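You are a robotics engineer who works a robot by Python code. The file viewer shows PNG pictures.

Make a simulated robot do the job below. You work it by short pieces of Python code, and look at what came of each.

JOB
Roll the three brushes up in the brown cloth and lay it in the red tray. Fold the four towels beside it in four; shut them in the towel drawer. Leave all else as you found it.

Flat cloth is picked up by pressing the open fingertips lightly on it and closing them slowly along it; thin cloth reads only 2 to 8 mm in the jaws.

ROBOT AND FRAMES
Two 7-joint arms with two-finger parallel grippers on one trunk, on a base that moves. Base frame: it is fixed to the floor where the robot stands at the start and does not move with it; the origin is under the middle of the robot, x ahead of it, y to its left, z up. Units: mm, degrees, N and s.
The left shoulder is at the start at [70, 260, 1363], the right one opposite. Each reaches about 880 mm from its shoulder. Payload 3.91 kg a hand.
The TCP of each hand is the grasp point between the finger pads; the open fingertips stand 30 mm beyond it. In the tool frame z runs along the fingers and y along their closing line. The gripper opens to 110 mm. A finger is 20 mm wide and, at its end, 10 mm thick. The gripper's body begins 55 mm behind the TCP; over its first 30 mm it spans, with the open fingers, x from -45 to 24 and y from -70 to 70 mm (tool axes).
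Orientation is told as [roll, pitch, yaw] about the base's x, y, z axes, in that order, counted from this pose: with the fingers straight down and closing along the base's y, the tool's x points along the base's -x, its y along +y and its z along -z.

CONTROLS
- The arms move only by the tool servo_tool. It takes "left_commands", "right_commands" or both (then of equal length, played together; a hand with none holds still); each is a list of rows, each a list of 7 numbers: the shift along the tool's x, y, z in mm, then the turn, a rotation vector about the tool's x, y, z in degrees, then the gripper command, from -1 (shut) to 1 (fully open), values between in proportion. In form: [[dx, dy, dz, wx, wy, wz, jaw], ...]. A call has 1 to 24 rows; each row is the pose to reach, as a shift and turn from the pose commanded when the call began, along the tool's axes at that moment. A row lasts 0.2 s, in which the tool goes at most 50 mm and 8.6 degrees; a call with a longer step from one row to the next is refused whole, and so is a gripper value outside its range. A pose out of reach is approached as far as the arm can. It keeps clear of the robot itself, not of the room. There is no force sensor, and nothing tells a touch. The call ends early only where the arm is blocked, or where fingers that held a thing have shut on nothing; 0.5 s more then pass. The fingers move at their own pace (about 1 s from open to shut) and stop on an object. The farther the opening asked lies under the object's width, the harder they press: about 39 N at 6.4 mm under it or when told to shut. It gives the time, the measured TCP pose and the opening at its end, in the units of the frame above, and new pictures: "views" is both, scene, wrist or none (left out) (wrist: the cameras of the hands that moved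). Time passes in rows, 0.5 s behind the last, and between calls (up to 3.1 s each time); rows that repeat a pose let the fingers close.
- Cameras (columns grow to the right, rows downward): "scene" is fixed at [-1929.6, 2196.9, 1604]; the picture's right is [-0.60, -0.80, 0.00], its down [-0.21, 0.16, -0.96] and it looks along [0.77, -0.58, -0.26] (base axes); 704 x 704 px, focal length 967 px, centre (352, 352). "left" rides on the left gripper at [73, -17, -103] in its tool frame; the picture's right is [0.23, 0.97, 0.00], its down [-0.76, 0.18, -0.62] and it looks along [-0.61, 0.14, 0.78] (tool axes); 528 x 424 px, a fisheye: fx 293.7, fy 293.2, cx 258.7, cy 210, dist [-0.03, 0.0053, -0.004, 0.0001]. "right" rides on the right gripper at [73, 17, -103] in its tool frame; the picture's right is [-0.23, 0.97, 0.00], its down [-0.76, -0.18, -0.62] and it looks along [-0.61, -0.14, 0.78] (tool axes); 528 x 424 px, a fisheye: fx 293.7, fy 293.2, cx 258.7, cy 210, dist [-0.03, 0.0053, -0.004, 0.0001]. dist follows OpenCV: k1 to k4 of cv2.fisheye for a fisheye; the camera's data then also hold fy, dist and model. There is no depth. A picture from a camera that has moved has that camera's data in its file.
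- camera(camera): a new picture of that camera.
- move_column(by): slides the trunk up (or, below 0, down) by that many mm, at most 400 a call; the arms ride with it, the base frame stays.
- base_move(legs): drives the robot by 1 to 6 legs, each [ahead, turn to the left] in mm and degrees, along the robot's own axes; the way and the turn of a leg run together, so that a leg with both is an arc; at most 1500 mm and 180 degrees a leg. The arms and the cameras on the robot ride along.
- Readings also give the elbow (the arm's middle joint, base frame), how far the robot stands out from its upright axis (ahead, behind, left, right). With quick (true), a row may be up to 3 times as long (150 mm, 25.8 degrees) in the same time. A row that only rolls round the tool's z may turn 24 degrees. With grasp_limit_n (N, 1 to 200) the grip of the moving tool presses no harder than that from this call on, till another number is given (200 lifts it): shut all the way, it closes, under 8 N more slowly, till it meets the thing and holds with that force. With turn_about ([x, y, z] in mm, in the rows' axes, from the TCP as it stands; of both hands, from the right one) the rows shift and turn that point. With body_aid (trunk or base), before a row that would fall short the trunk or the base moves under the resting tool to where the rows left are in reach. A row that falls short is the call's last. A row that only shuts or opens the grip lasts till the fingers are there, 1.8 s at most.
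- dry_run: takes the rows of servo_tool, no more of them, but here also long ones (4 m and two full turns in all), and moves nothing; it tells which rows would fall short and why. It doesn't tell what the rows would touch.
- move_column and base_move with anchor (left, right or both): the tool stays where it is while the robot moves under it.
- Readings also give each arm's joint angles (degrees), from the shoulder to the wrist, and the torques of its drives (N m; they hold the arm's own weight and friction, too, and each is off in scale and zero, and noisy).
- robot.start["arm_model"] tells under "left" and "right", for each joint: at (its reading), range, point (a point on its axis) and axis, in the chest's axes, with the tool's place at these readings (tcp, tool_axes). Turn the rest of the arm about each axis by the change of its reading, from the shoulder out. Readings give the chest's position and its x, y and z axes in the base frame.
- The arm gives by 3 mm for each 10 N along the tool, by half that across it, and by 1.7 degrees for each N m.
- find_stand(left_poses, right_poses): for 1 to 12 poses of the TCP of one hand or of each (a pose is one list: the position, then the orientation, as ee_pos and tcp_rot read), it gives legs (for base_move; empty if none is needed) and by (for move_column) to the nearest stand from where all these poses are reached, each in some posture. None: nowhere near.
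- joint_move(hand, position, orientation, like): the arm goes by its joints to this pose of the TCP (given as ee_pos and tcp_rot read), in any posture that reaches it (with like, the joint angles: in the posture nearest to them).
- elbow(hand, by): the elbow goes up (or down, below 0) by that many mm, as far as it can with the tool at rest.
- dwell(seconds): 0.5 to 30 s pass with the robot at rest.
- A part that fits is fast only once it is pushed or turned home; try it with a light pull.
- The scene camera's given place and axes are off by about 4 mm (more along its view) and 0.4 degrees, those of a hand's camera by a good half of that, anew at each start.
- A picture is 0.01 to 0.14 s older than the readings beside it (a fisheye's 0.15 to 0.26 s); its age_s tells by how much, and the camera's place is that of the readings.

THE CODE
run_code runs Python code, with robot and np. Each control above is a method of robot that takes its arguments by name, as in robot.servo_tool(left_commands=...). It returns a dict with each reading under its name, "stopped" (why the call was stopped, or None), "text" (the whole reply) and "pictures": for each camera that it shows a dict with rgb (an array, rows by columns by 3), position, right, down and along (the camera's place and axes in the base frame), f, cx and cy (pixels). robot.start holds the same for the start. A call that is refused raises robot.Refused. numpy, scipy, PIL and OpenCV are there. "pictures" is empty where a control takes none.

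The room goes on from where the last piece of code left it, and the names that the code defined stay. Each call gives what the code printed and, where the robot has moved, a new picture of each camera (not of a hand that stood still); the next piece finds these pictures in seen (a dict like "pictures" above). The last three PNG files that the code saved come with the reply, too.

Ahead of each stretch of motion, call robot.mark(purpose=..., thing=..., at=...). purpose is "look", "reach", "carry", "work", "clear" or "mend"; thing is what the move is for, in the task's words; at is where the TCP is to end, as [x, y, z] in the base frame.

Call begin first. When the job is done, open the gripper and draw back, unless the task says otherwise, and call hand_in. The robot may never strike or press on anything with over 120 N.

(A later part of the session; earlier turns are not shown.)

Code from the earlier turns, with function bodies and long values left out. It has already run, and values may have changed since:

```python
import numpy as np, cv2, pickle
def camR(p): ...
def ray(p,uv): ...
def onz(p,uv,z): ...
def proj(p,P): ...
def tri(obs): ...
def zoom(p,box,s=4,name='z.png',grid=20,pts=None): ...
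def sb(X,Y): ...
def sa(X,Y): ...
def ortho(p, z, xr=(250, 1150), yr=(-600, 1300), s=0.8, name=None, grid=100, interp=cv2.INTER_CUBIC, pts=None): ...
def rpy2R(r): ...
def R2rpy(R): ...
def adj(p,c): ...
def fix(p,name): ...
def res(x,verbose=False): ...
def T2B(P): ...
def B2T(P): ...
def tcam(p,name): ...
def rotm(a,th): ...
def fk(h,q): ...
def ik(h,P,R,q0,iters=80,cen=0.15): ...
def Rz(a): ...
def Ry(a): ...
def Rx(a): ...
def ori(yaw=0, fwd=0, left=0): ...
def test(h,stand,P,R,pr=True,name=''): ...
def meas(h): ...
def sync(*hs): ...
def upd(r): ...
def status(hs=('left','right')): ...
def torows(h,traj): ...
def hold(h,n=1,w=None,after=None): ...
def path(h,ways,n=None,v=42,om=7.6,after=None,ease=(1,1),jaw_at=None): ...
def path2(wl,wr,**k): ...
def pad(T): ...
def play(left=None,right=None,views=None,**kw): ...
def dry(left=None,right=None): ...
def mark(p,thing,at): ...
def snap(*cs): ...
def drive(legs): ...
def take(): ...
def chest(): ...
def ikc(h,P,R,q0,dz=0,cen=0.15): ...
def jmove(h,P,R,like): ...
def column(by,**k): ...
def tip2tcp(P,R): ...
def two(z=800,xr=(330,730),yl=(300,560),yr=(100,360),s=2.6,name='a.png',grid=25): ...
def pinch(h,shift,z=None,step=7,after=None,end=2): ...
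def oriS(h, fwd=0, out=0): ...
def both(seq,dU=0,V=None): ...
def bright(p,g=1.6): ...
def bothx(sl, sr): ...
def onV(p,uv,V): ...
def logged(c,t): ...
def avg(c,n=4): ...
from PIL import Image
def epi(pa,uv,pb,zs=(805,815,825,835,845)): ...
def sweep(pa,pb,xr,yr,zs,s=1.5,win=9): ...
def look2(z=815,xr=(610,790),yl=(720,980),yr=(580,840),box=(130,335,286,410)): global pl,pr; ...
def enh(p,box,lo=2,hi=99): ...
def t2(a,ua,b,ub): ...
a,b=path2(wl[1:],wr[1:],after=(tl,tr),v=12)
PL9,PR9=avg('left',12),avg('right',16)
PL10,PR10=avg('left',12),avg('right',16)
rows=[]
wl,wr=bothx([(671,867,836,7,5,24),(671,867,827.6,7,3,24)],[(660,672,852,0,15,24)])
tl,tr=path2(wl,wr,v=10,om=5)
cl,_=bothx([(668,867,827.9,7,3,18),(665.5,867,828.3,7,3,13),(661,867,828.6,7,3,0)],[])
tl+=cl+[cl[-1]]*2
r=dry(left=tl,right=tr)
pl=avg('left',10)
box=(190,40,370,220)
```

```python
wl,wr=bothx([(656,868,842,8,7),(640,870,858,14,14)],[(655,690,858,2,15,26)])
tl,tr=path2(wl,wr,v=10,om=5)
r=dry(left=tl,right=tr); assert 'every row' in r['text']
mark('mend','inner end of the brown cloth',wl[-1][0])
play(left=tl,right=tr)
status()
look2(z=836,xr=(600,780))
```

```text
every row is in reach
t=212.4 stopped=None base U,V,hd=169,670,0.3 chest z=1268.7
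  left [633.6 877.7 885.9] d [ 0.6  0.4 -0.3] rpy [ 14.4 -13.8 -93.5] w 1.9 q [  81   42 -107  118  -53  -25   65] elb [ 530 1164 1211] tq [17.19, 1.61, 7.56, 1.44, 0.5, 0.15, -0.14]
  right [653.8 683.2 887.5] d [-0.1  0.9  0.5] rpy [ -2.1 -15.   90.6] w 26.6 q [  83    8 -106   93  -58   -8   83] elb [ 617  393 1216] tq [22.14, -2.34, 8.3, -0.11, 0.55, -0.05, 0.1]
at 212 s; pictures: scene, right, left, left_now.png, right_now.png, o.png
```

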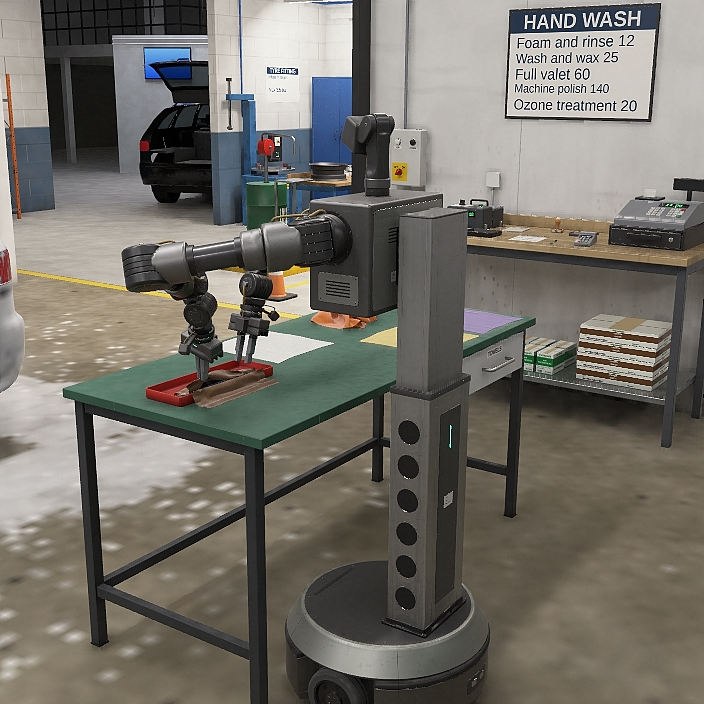

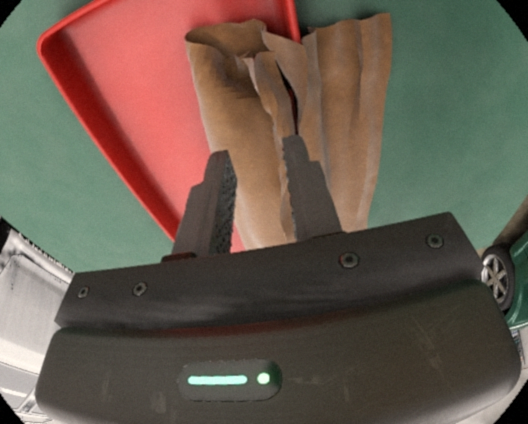

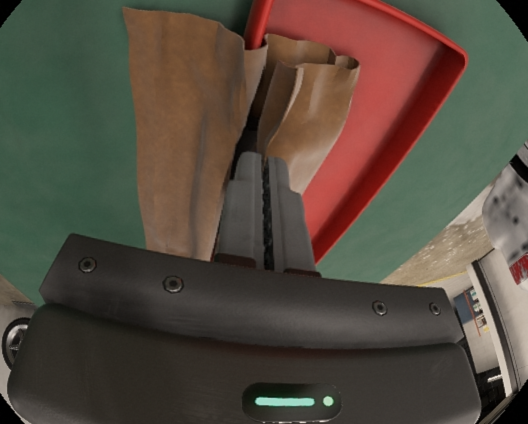

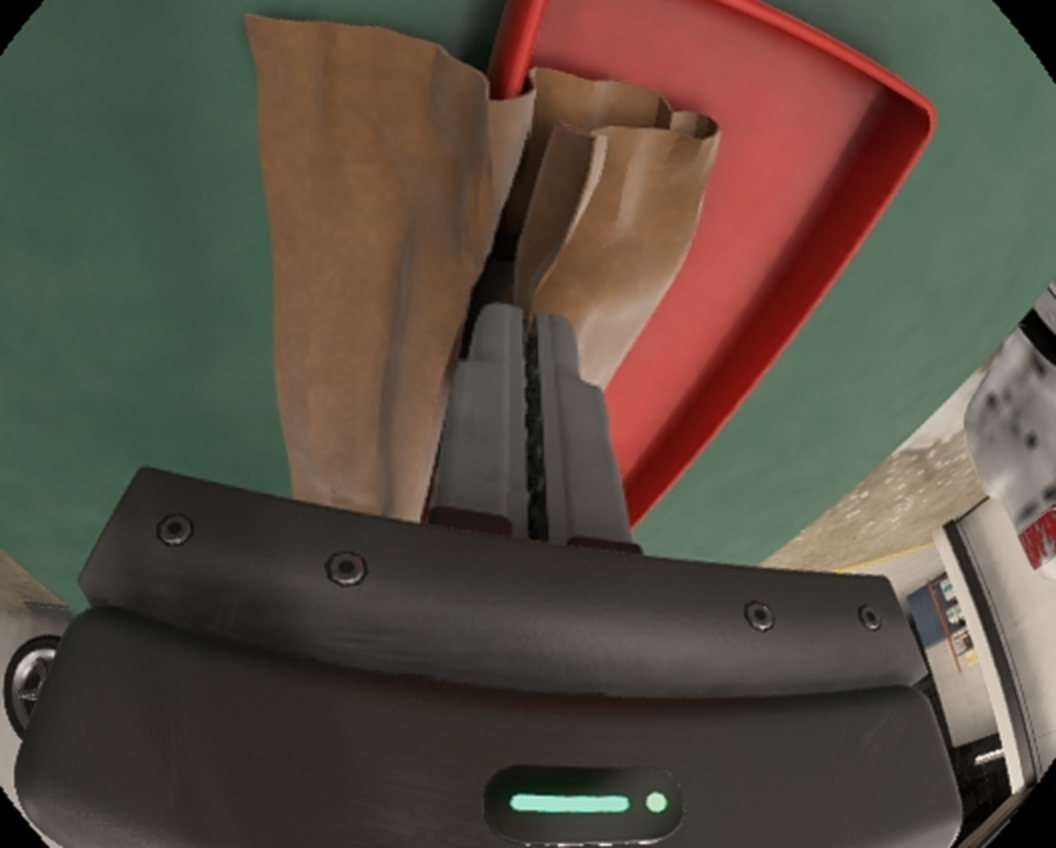

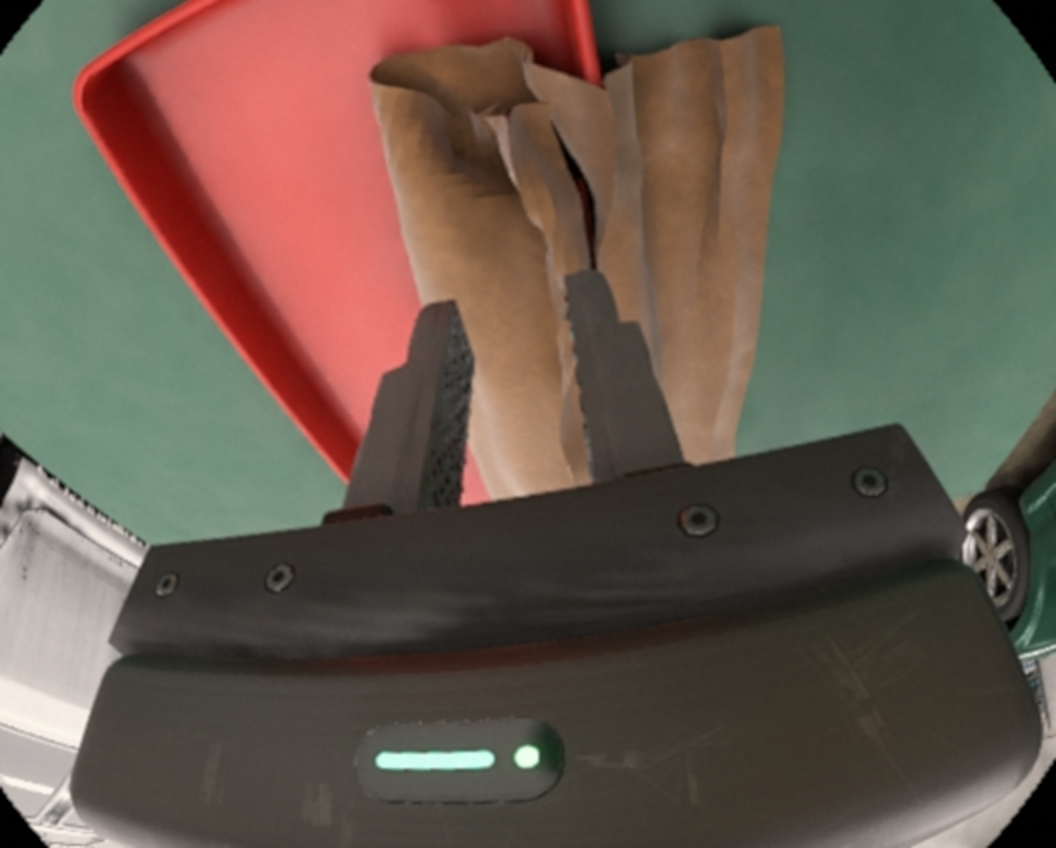

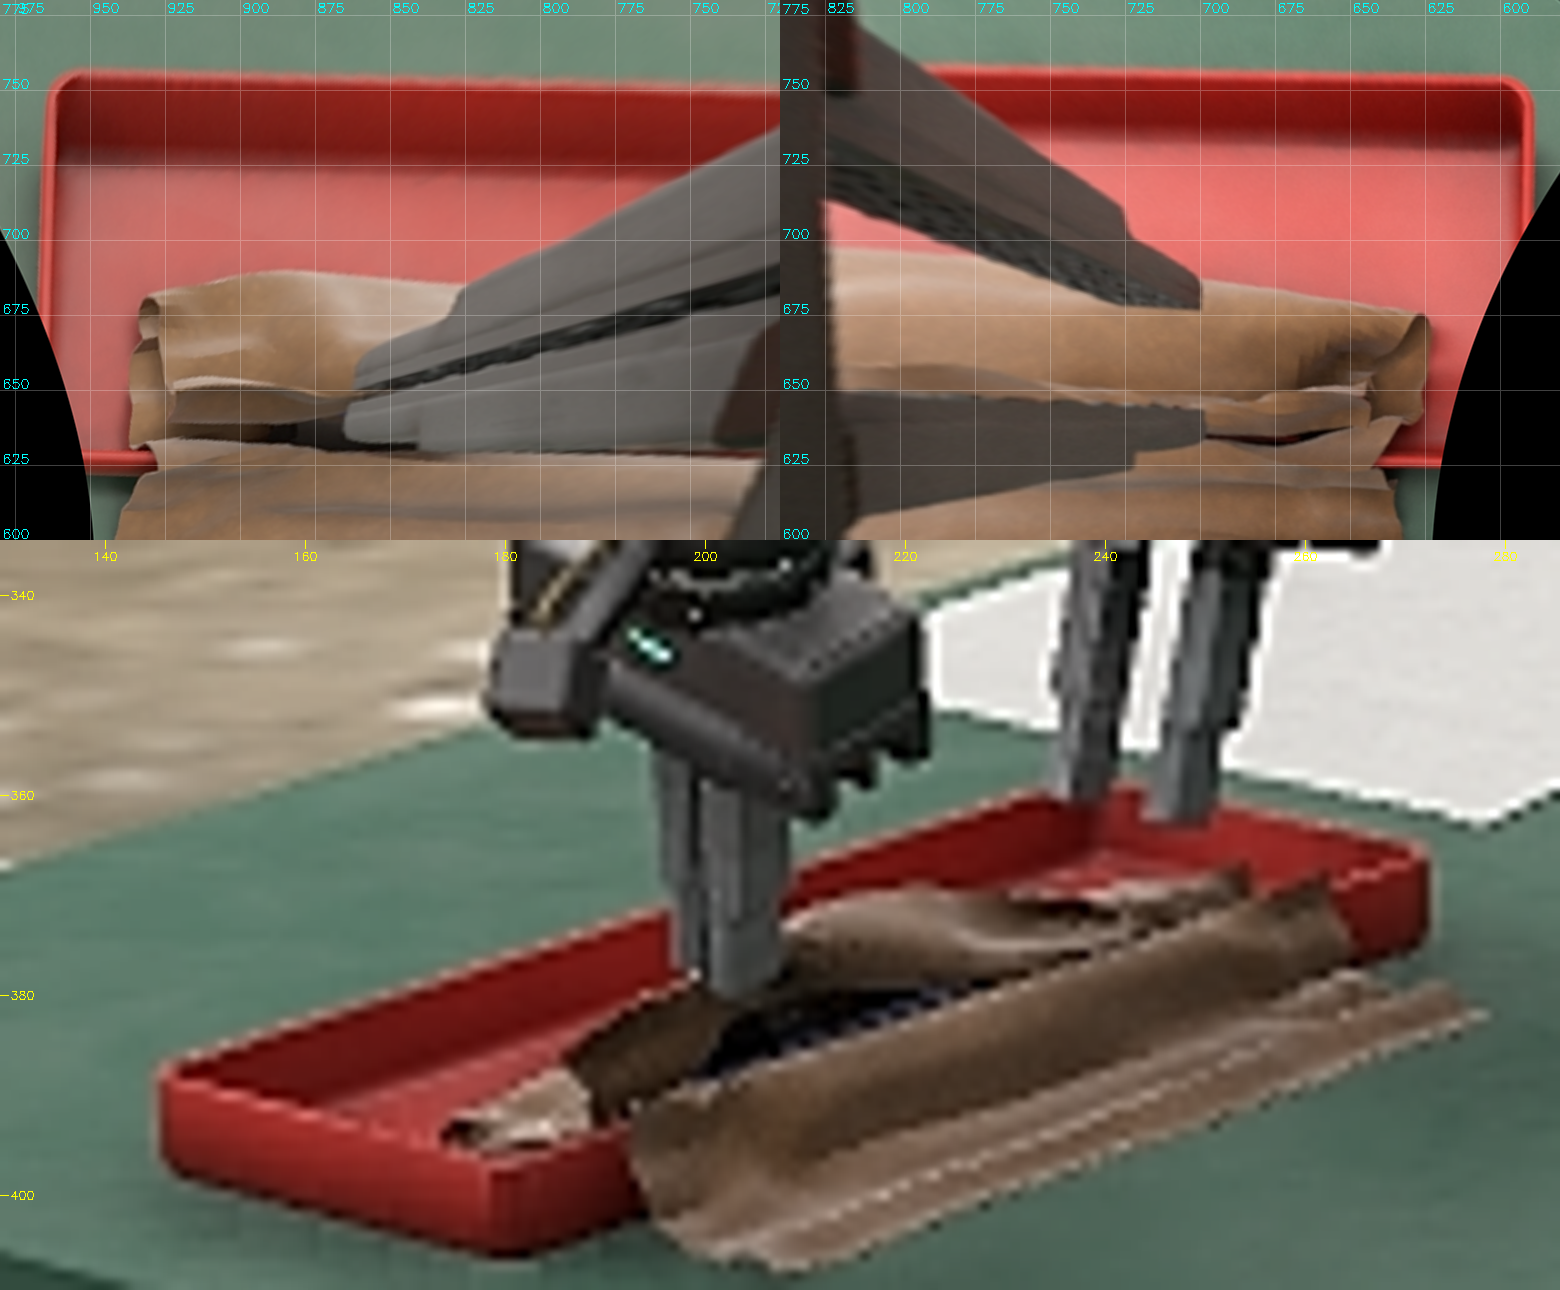

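```python
wl,wr=bothx([(644,871,872,10,22)],[(647,708,848,-8,13,22),(647,710,833,-10,12,22)])
tl,tr=path2(wl,wr,v=10,om=5)
tr+=pinch('right',[2,0,-1],after=tr,step=6,end=3)
r=dry(left=tl,right=tr); assert 'every row' in r['text']
mark('mend','inner end of the brown cloth',wr[-1][0])
play(left=tl,right=tr)
status()
snap('right','scene')
pr=avg('right',10)
box=(170,10,350,220); zoom(enh(pr,box),box,s=5,name='/tmp/zr.png',grid=10)
zoom(bright(avg('scene',10),1.3),(170,345,270,400),s=13,name='/tmp/zs.png',grid=10)
```

```text
every row is in reach
t=215.5 stopped=None base U,V,hd=169,670,0.3 chest z=1268.8
  left [639.1 882.7 899.1] d [-0.   0.5 -0.3] rpy [ 10.8 -21.7 -93.9] w 1.9 q [  80   47 -104  115  -48  -13   58] elb [ 509 1189 1213] tq [17.28, 1.69, 7.71, 1.13, 0.58, 0.2, -0.08]
  right [653.9 704.9 861.7] d [-0.2  1.1  0.8] rpy [ 10.3 -11.8  87.7] w 1.9 q [  81    0 -107   75  -62    8   78] elb [ 612  444 1199] tq [21.73, -2.31, 7.29, -0.7, 0.38, 0.27, 0.01]
at 216 s; pictures: scene, right, left, zr.png, zs.png
```

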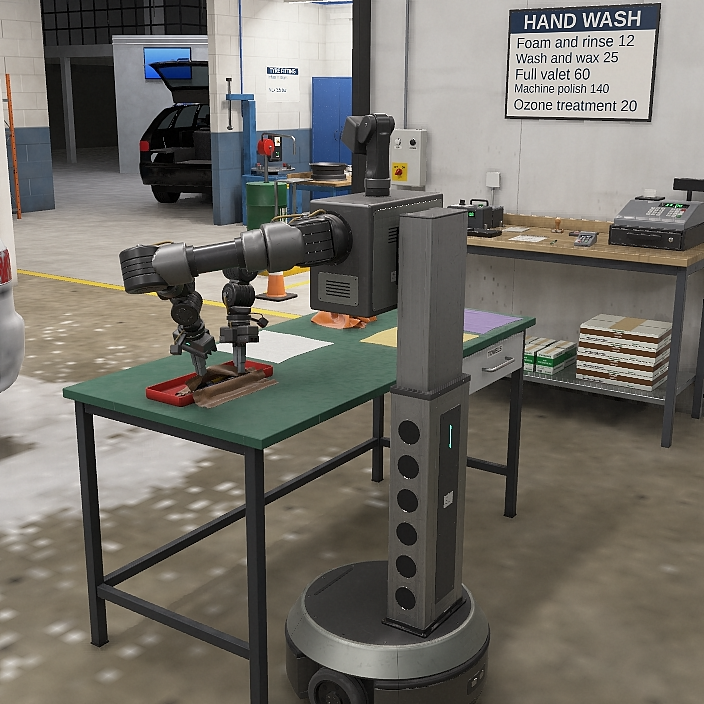

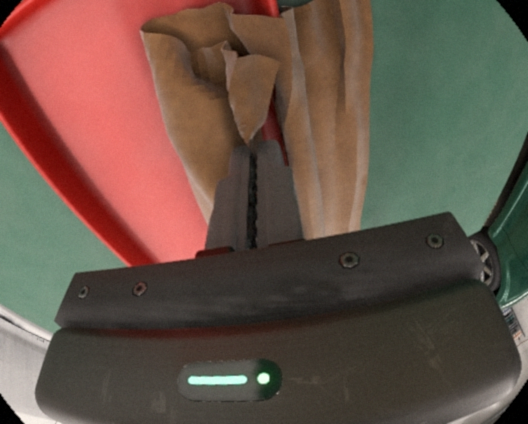

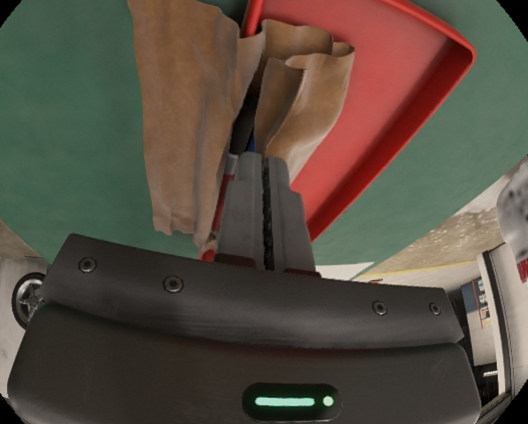

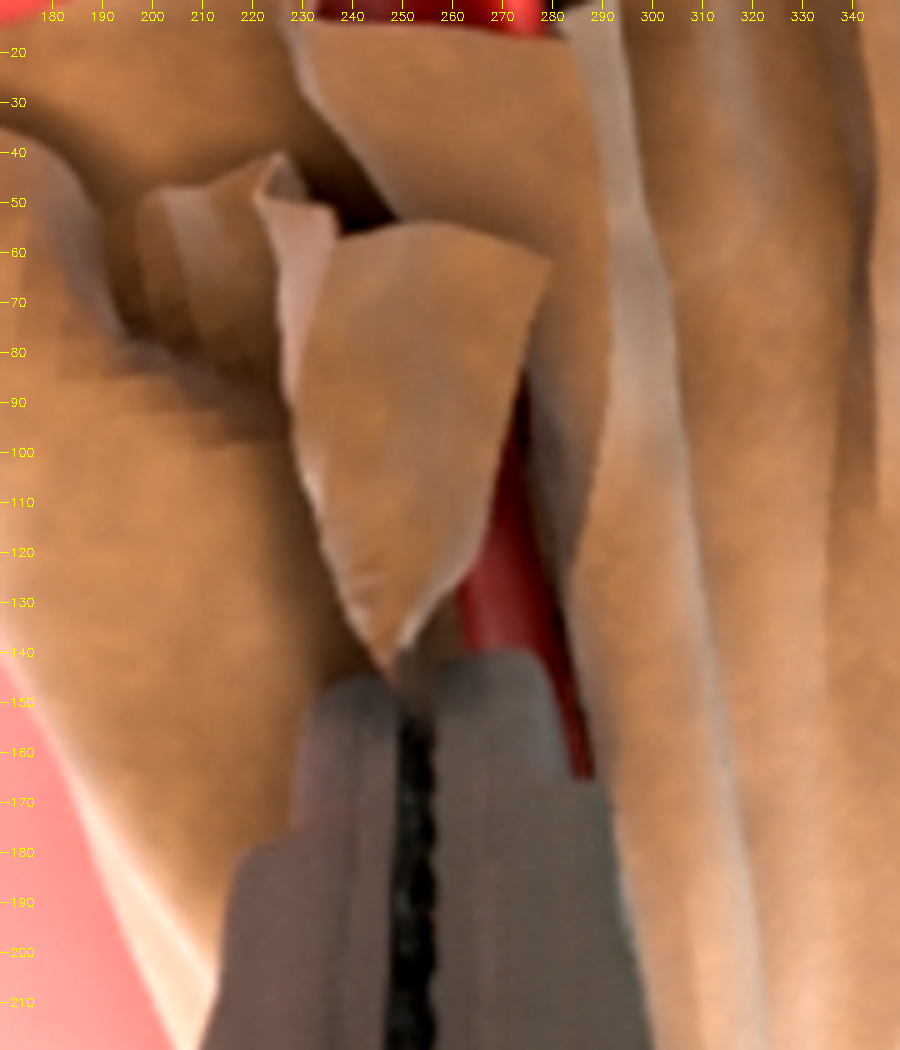

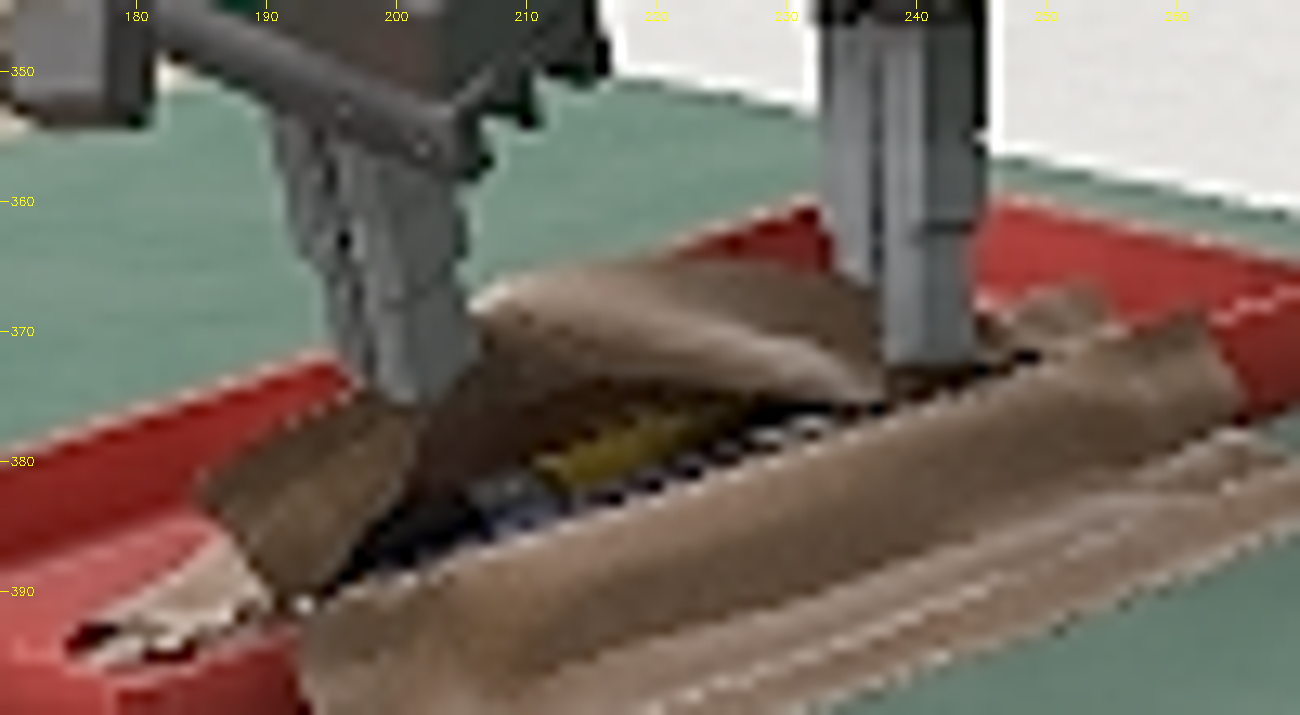

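```python
wl,wr=bothx([(636,872,860,16,21),(626,873,846,21,20),(619,874,837,24,19)],[(644,709,845,0,15),(630,707,846,14,18),(617,706,837,24,19)])
tl,tr=path2(wl,wr,v=9,om=5)
r=dry(left=tl,right=tr); assert 'every row' in r['text']
mark('mend','inner end of the brown cloth',wr[-1][0])
play(left=tl,right=tr)
status()
look2(z=830,xr=(580,760))
```

```text
every row is in reach
t=217.9 stopped=None base U,V,hd=169,670,0.3 chest z=1268.8
  left [607.1 883.5 863.2] d [-0.3 -0.3  0.3] rpy [ 25.3 -17.4 -97.7] w 1.9 q [  70   50 -107  124  -35  -38   47] elb [ 482 1204 1172] tq [14.66, 3.37, 6.18, 1.93, 0.39, -0.04, -0.12]
  right [605.3 697.6 863.3] d [-0.2  1.4  0.4] rpy [-25.1 -17.5  97.9] w 1.9 q [  78    6 -113  110  -52  -45   89] elb [ 609  402 1177] tq [19.38, -1.13, 7.3, 0.63, 0.07, -0.4, 0.01]
at 218 s; pictures: scene, right, left, left_now.png, right_now.png, o.png
```

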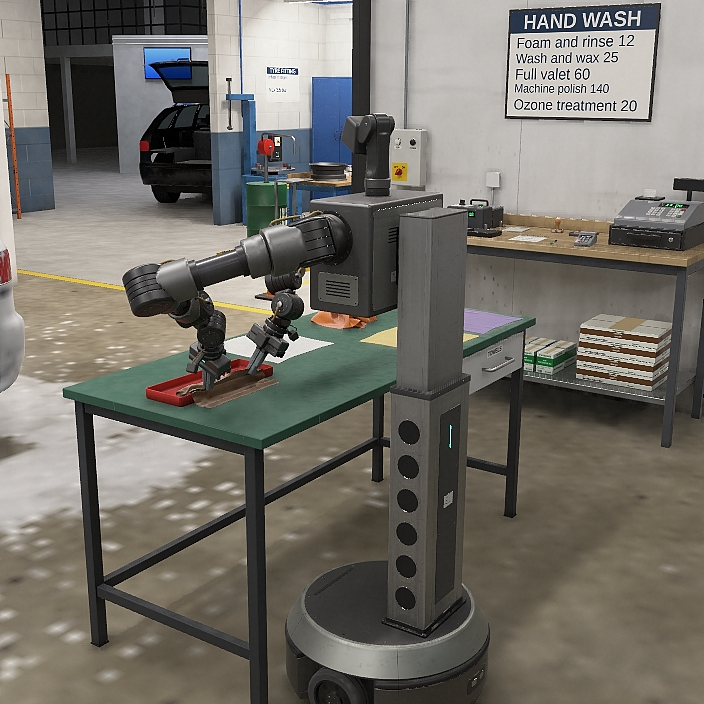

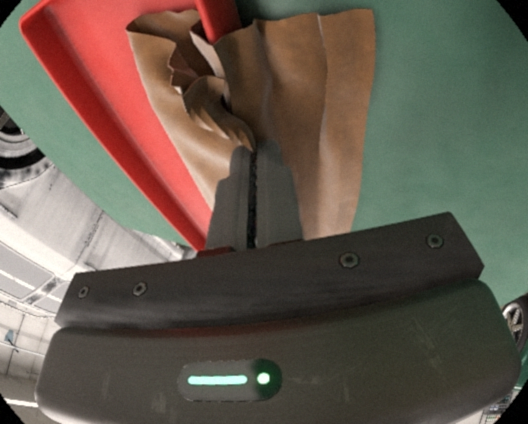

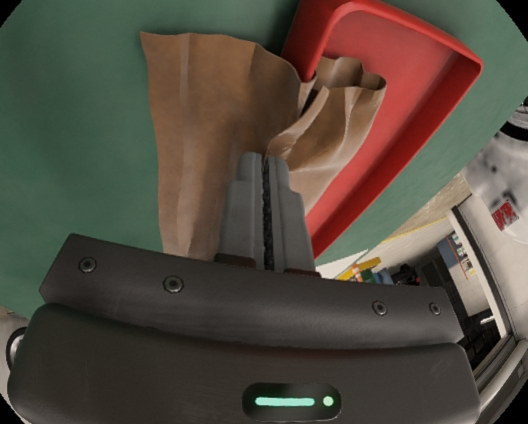

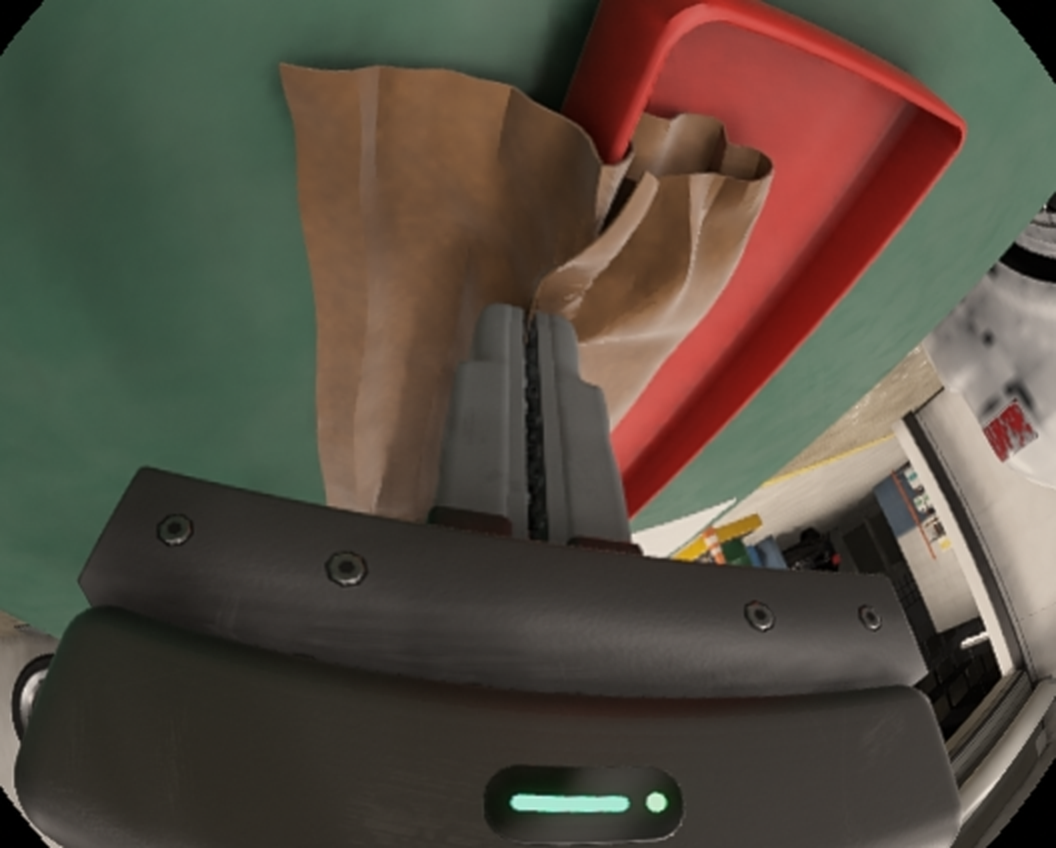

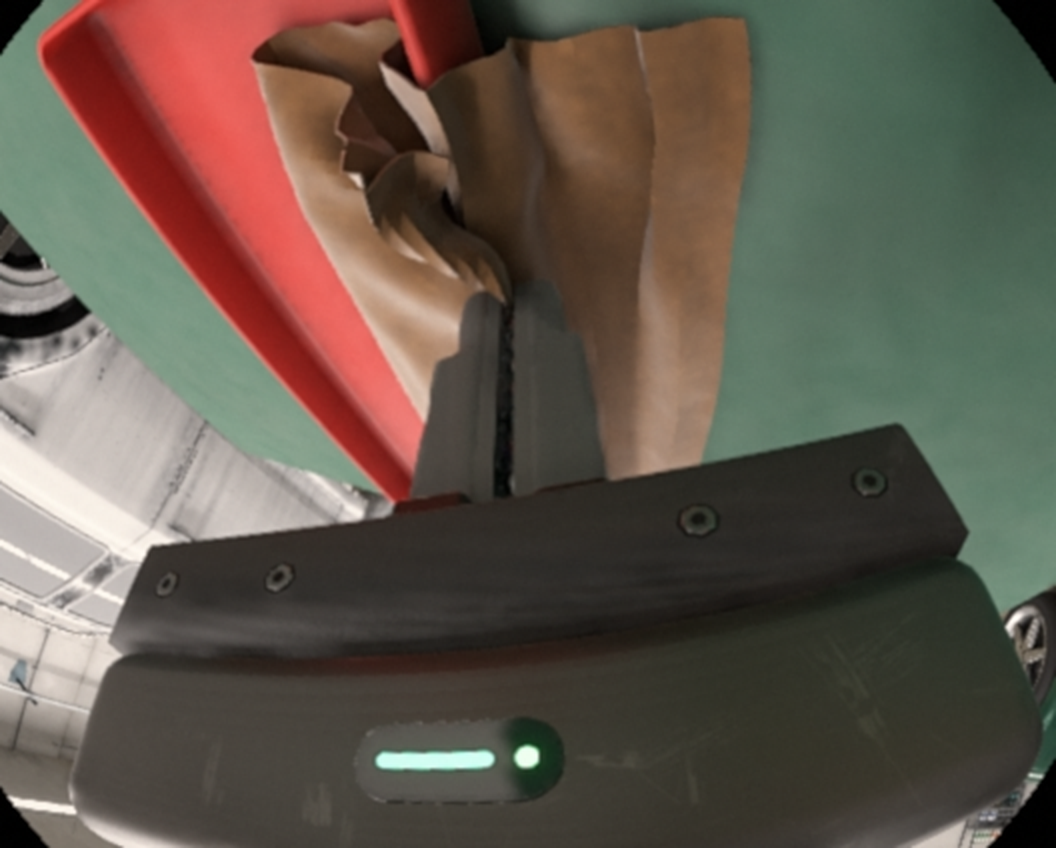

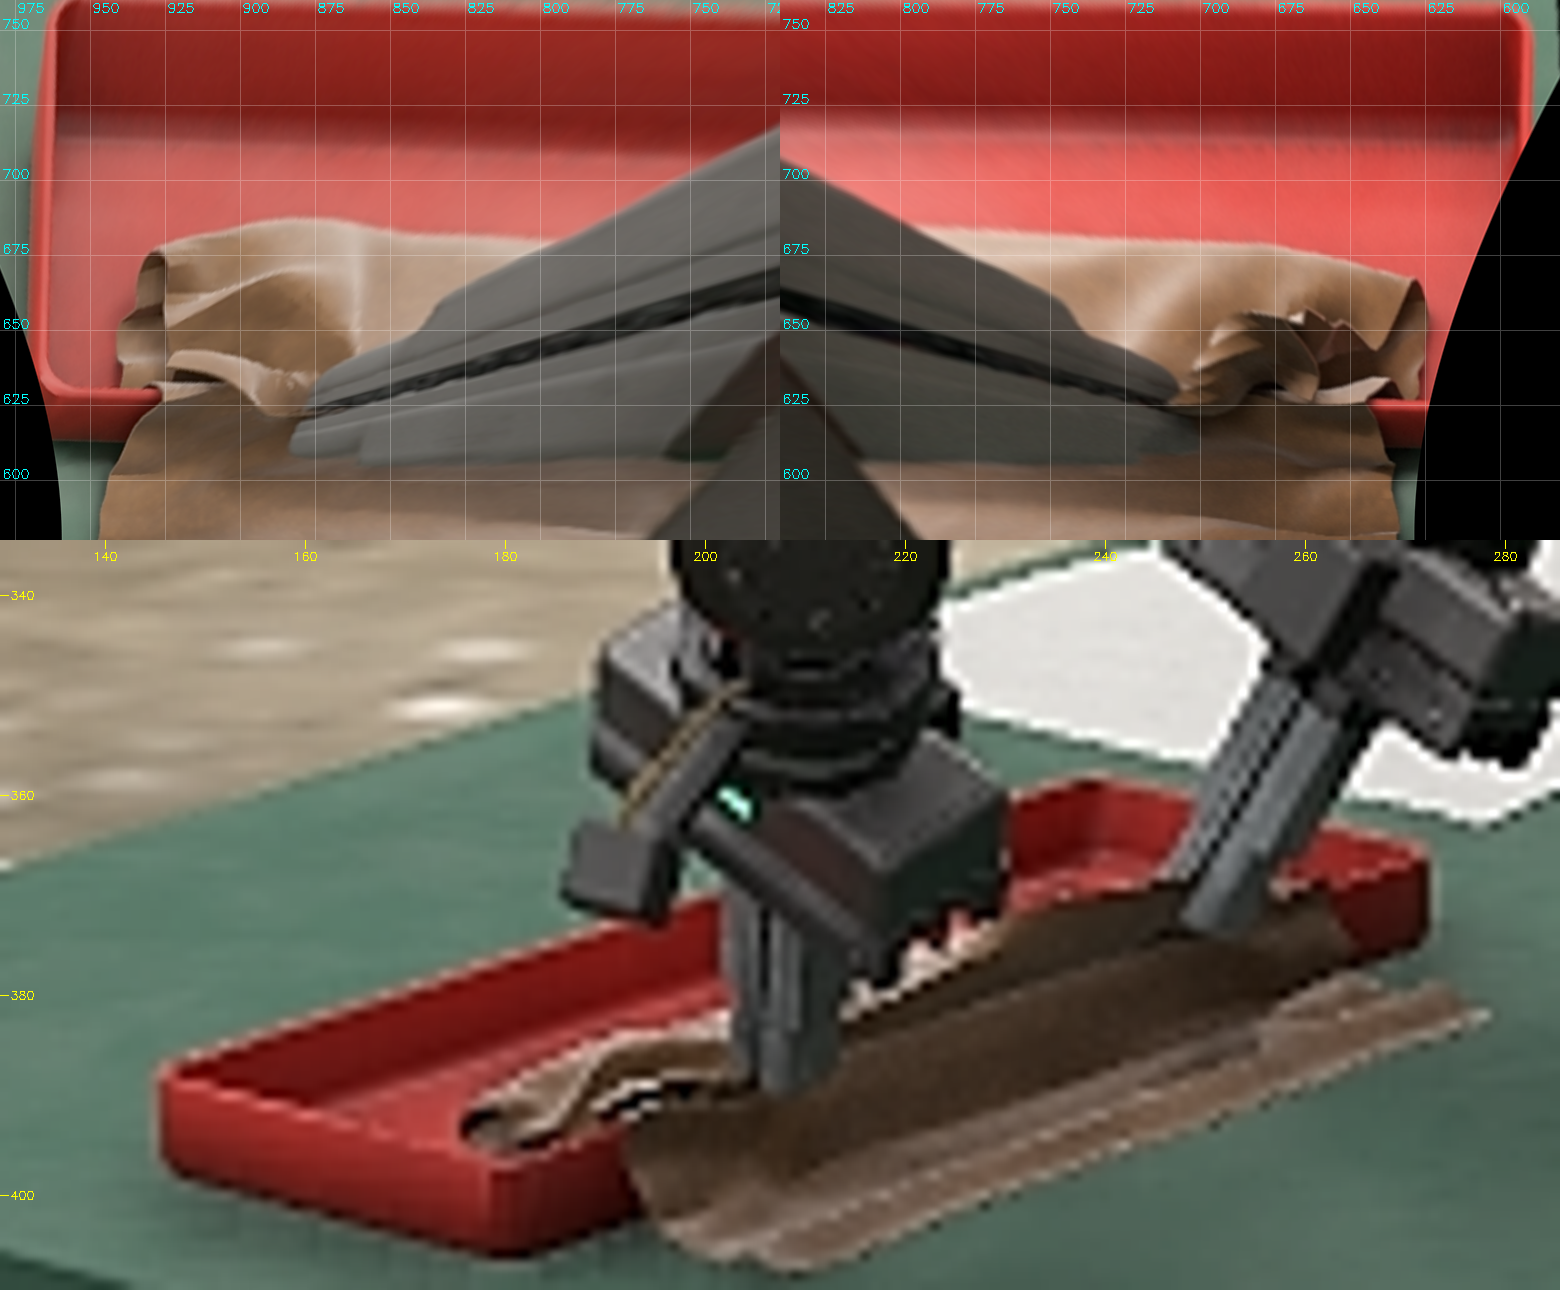

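```python
wl,wr=bothx([(618,874,838,24,19,17),(604,874,835,22,19,18),(592,876,834,18,18,18),(582,888,850,8,14,22),(578,902,866,0,10,26)],[(616,706,838,24,19,17),(603,706,835,22,19,18),(592,704,834,18,18,18),(582,685,850,8,14,22),(580,664,866,0,10,26)])
tl=[wl[0]]*2; tr=[wr[0]]*2
a,b=path2(wl[1:],wr[1:],after=(tl,tr),v=14,om=6); tl+=a; tr+=b
r=dry(left=tl,right=tr); assert 'every row' in r['text']
mark('mend','outer flap of the brown cloth',wr[-1][0])
play(left=tl,right=tr)
status()
look2(z=828,xr=(540,760))
PL11,PR11=pl,pr
```

```text
every row is in reach
t=220.3 stopped=None base U,V,hd=169,670,0.3 chest z=1269.4
  left [578.  907.9 895.7] d [0.  0.7 0.2] rpy [  0.2 -10.2 -90. ] w 26.3 q [  86   43 -110  121  -61  -12   74] elb [ 529 1170 1236] tq [16.99, 0.83, 6.55, 1.23, 0.15, 0.18, -0.05]
  right [580.4 660.2 896.4] d [0.4 1.4 0.9] rpy [  0.1 -10.   89.9] w 25.5 q [  85    8 -107  108  -64  -12   98] elb [ 617  392 1225] tq [19.34, -1.89, 8.35, 0.01, 0.41, -0.1, 0.1]
at 220 s; pictures: scene, right, left, left_now.png, right_now.png, o.png
```

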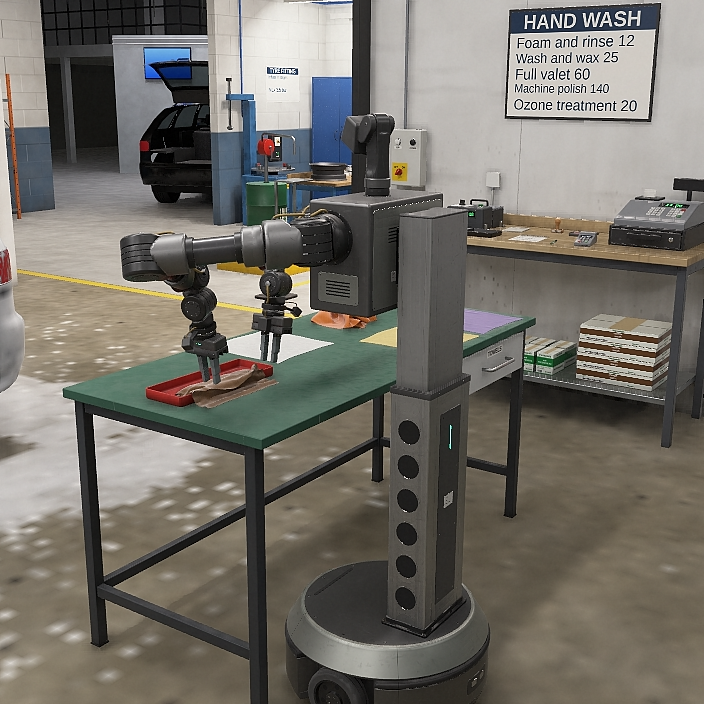

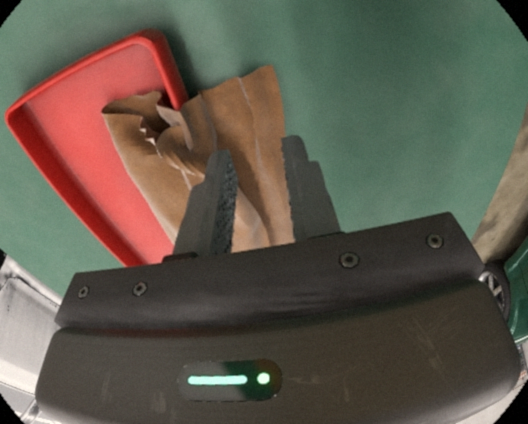

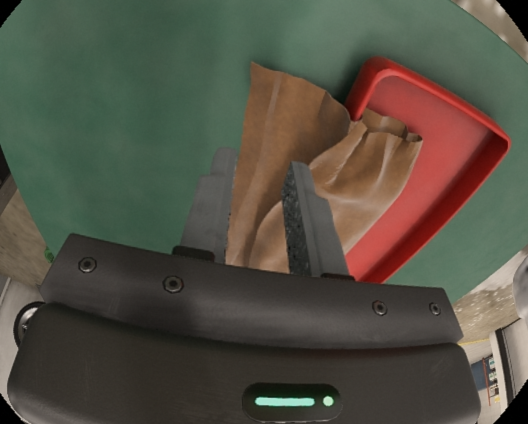

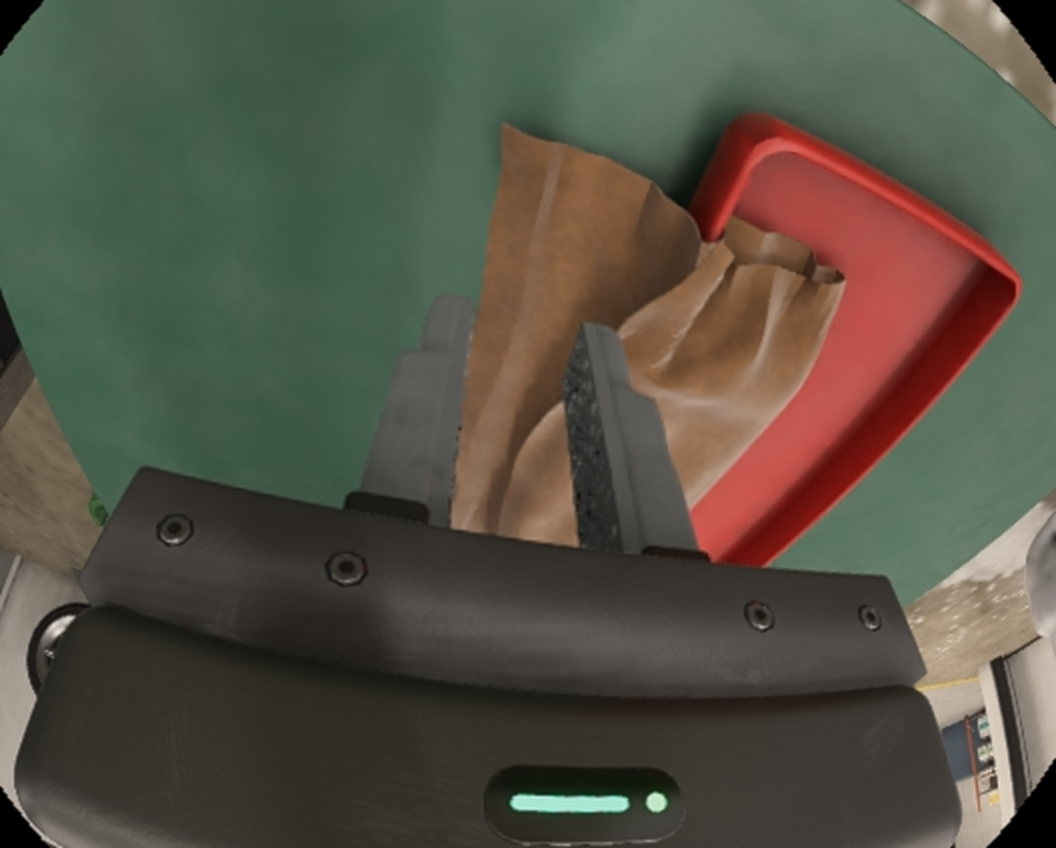

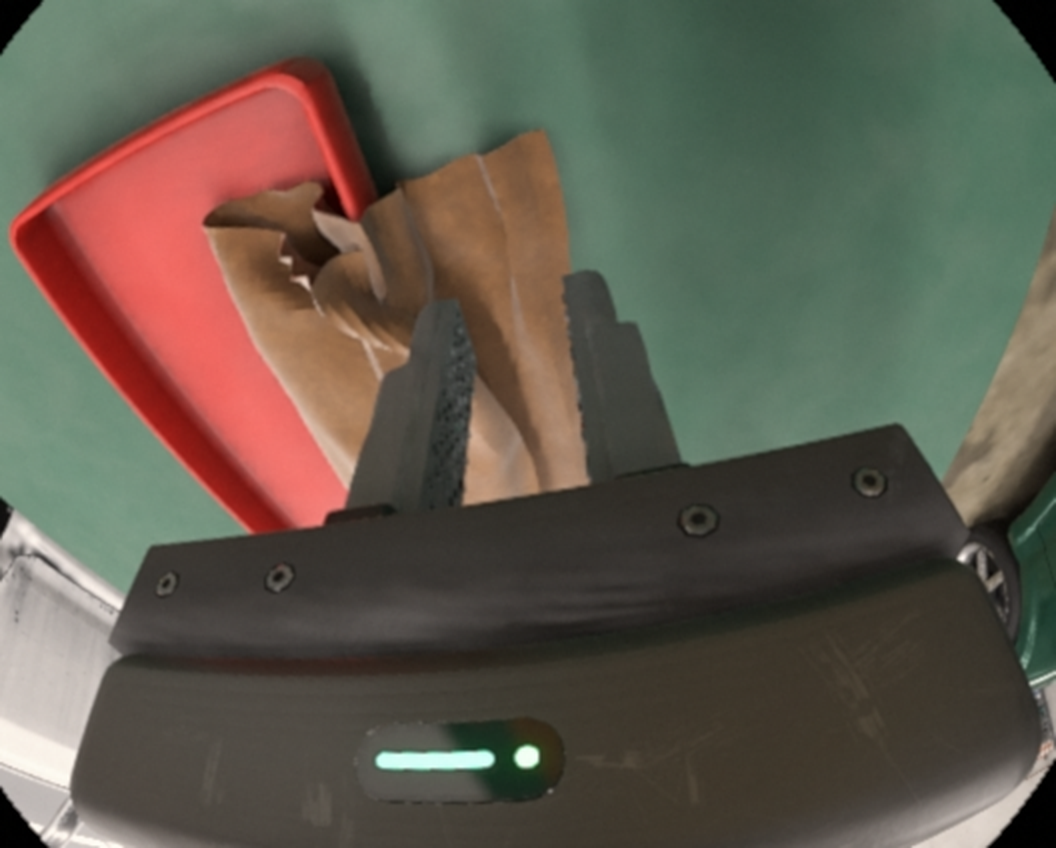

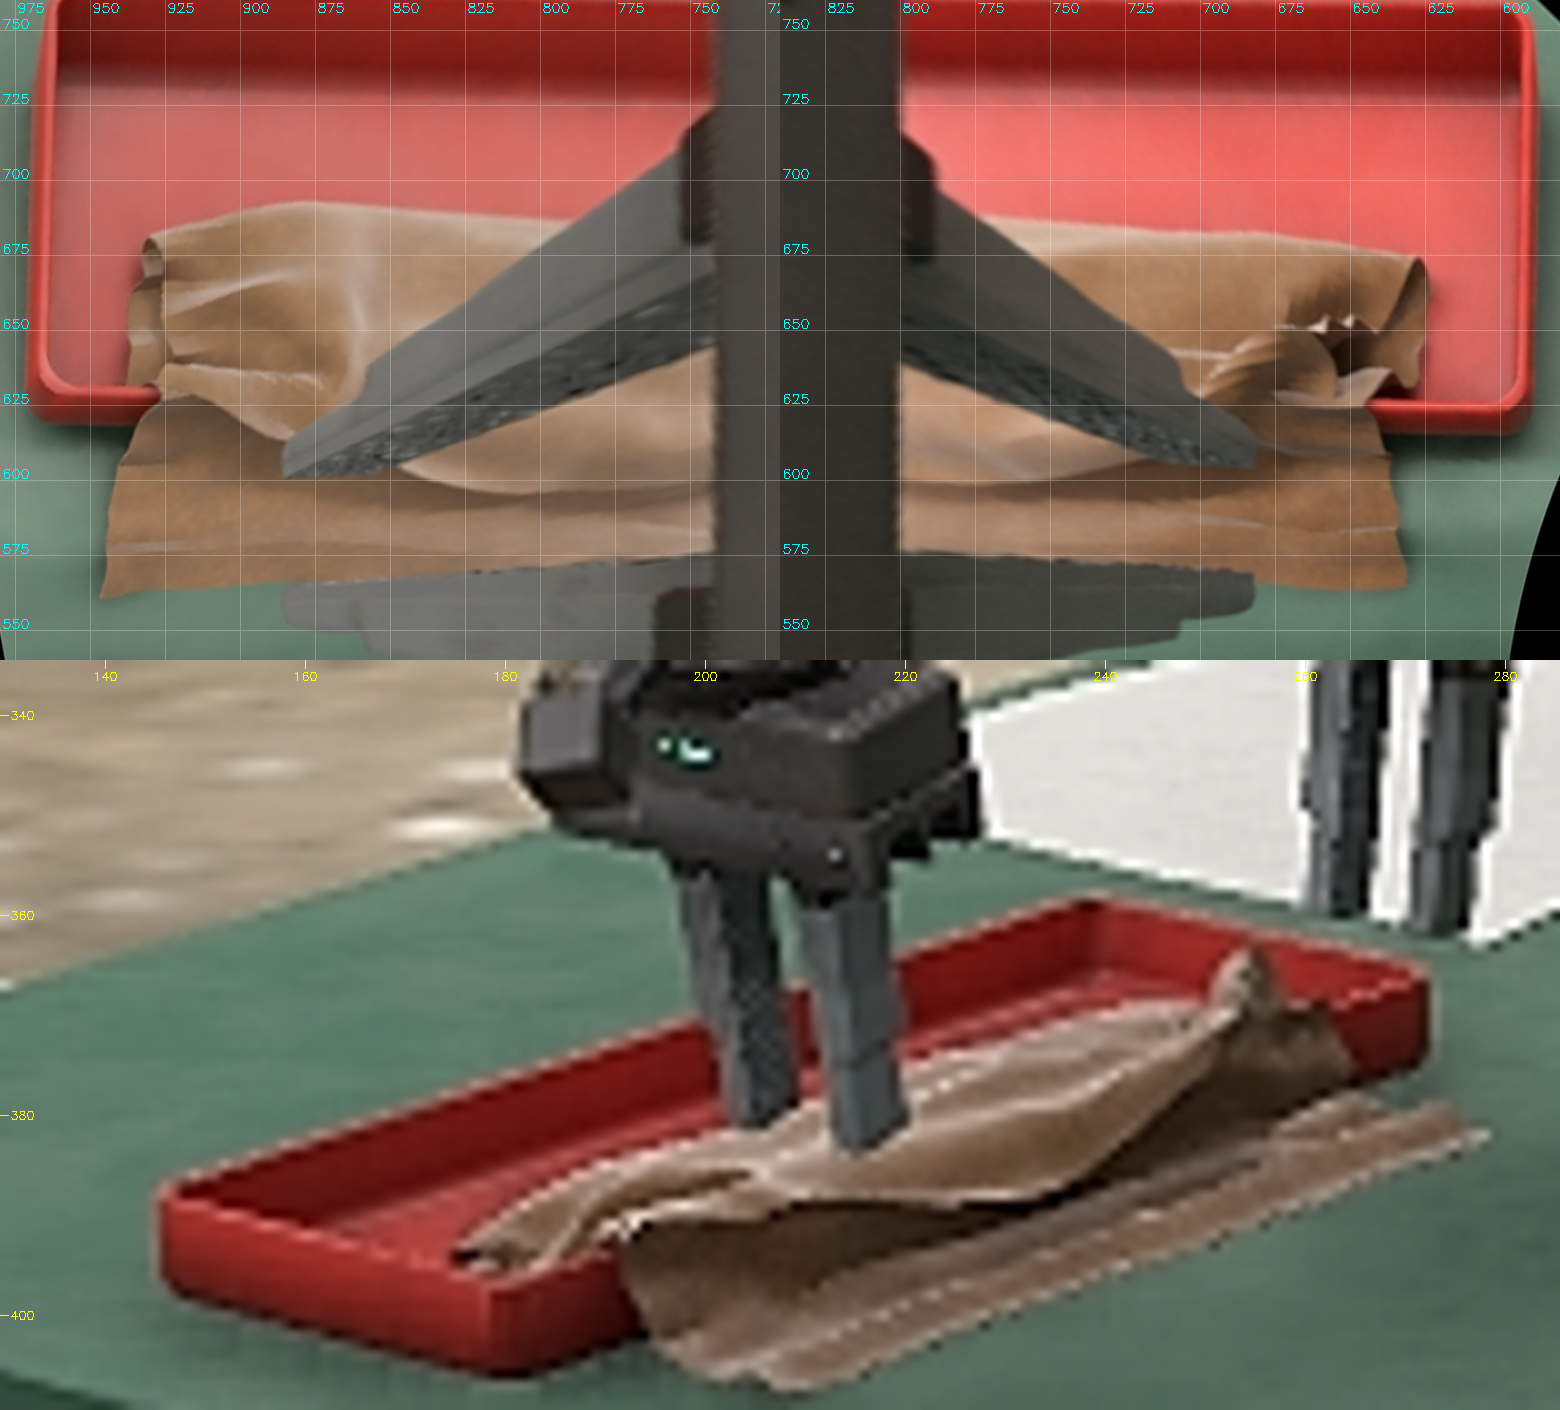

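```python
a=ortho(bright(PL11,1.3),802,xr=(540,660),yr=(820,960),s=5,grid=10)
b=ortho(PR11,802,xr=(540,660),yr=(610,750),s=5,grid=10)
Image.fromarray(np.hstack([a,b])).save('/tmp/o.png')
```

```text
at 220 s; pictures: o.png
```

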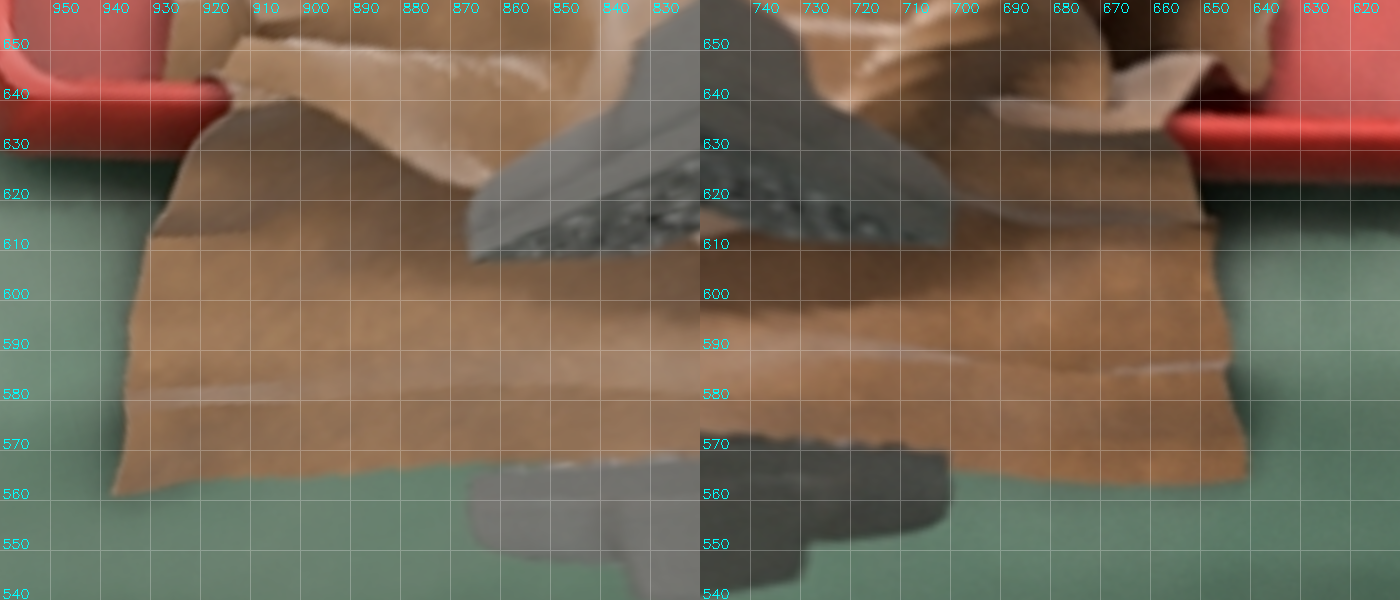

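```python
wl,wr=bothx([(577,908,825,0,5,21),(577,908,800.4,0,3,21)],[(576.5,668,825,0,5,21),(576.5,668,800.4,0,3,21)])
tl,tr=path2(wl,wr,v=18)
tl+=pinch('left',[6,0,0],after=tl,step=5,end=2); tr+=pinch('right',[6,0,0],after=tr,step=5,end=2)
r=dry(left=tl,right=tr); assert 'every row' in r['text']
mark('mend','outer flap of the brown cloth',wr[-1][0])
play(left=tl,right=tr)
status()
```

```text
every row is in reach
t=222.6 stopped=None base U,V,hd=169,670,0.3 chest z=1269.5
  left [582.5 909.9 831.9] d [-0.5  0.4  1.5] rpy [  0.   -2.8 -90. ] w 2.2 q [  79   36 -113  112  -63  -18   72] elb [ 548 1134 1196] tq [17.11, 1.71, 5.55, 0.7, -0.03, 0.12, -0.11]
  right [581.7 667.  831.6] d [-0.8  0.6  1.2] rpy [ 0.1 -3.1 89.9] w 6.3 q [  79    1 -112   96  -66  -14   95] elb [ 610  438 1185] tq [19.62, -2.02, 6.72, -0.64, 0.17, -0.18, 0.14]
at 223 s; pictures: scene, right, left
```

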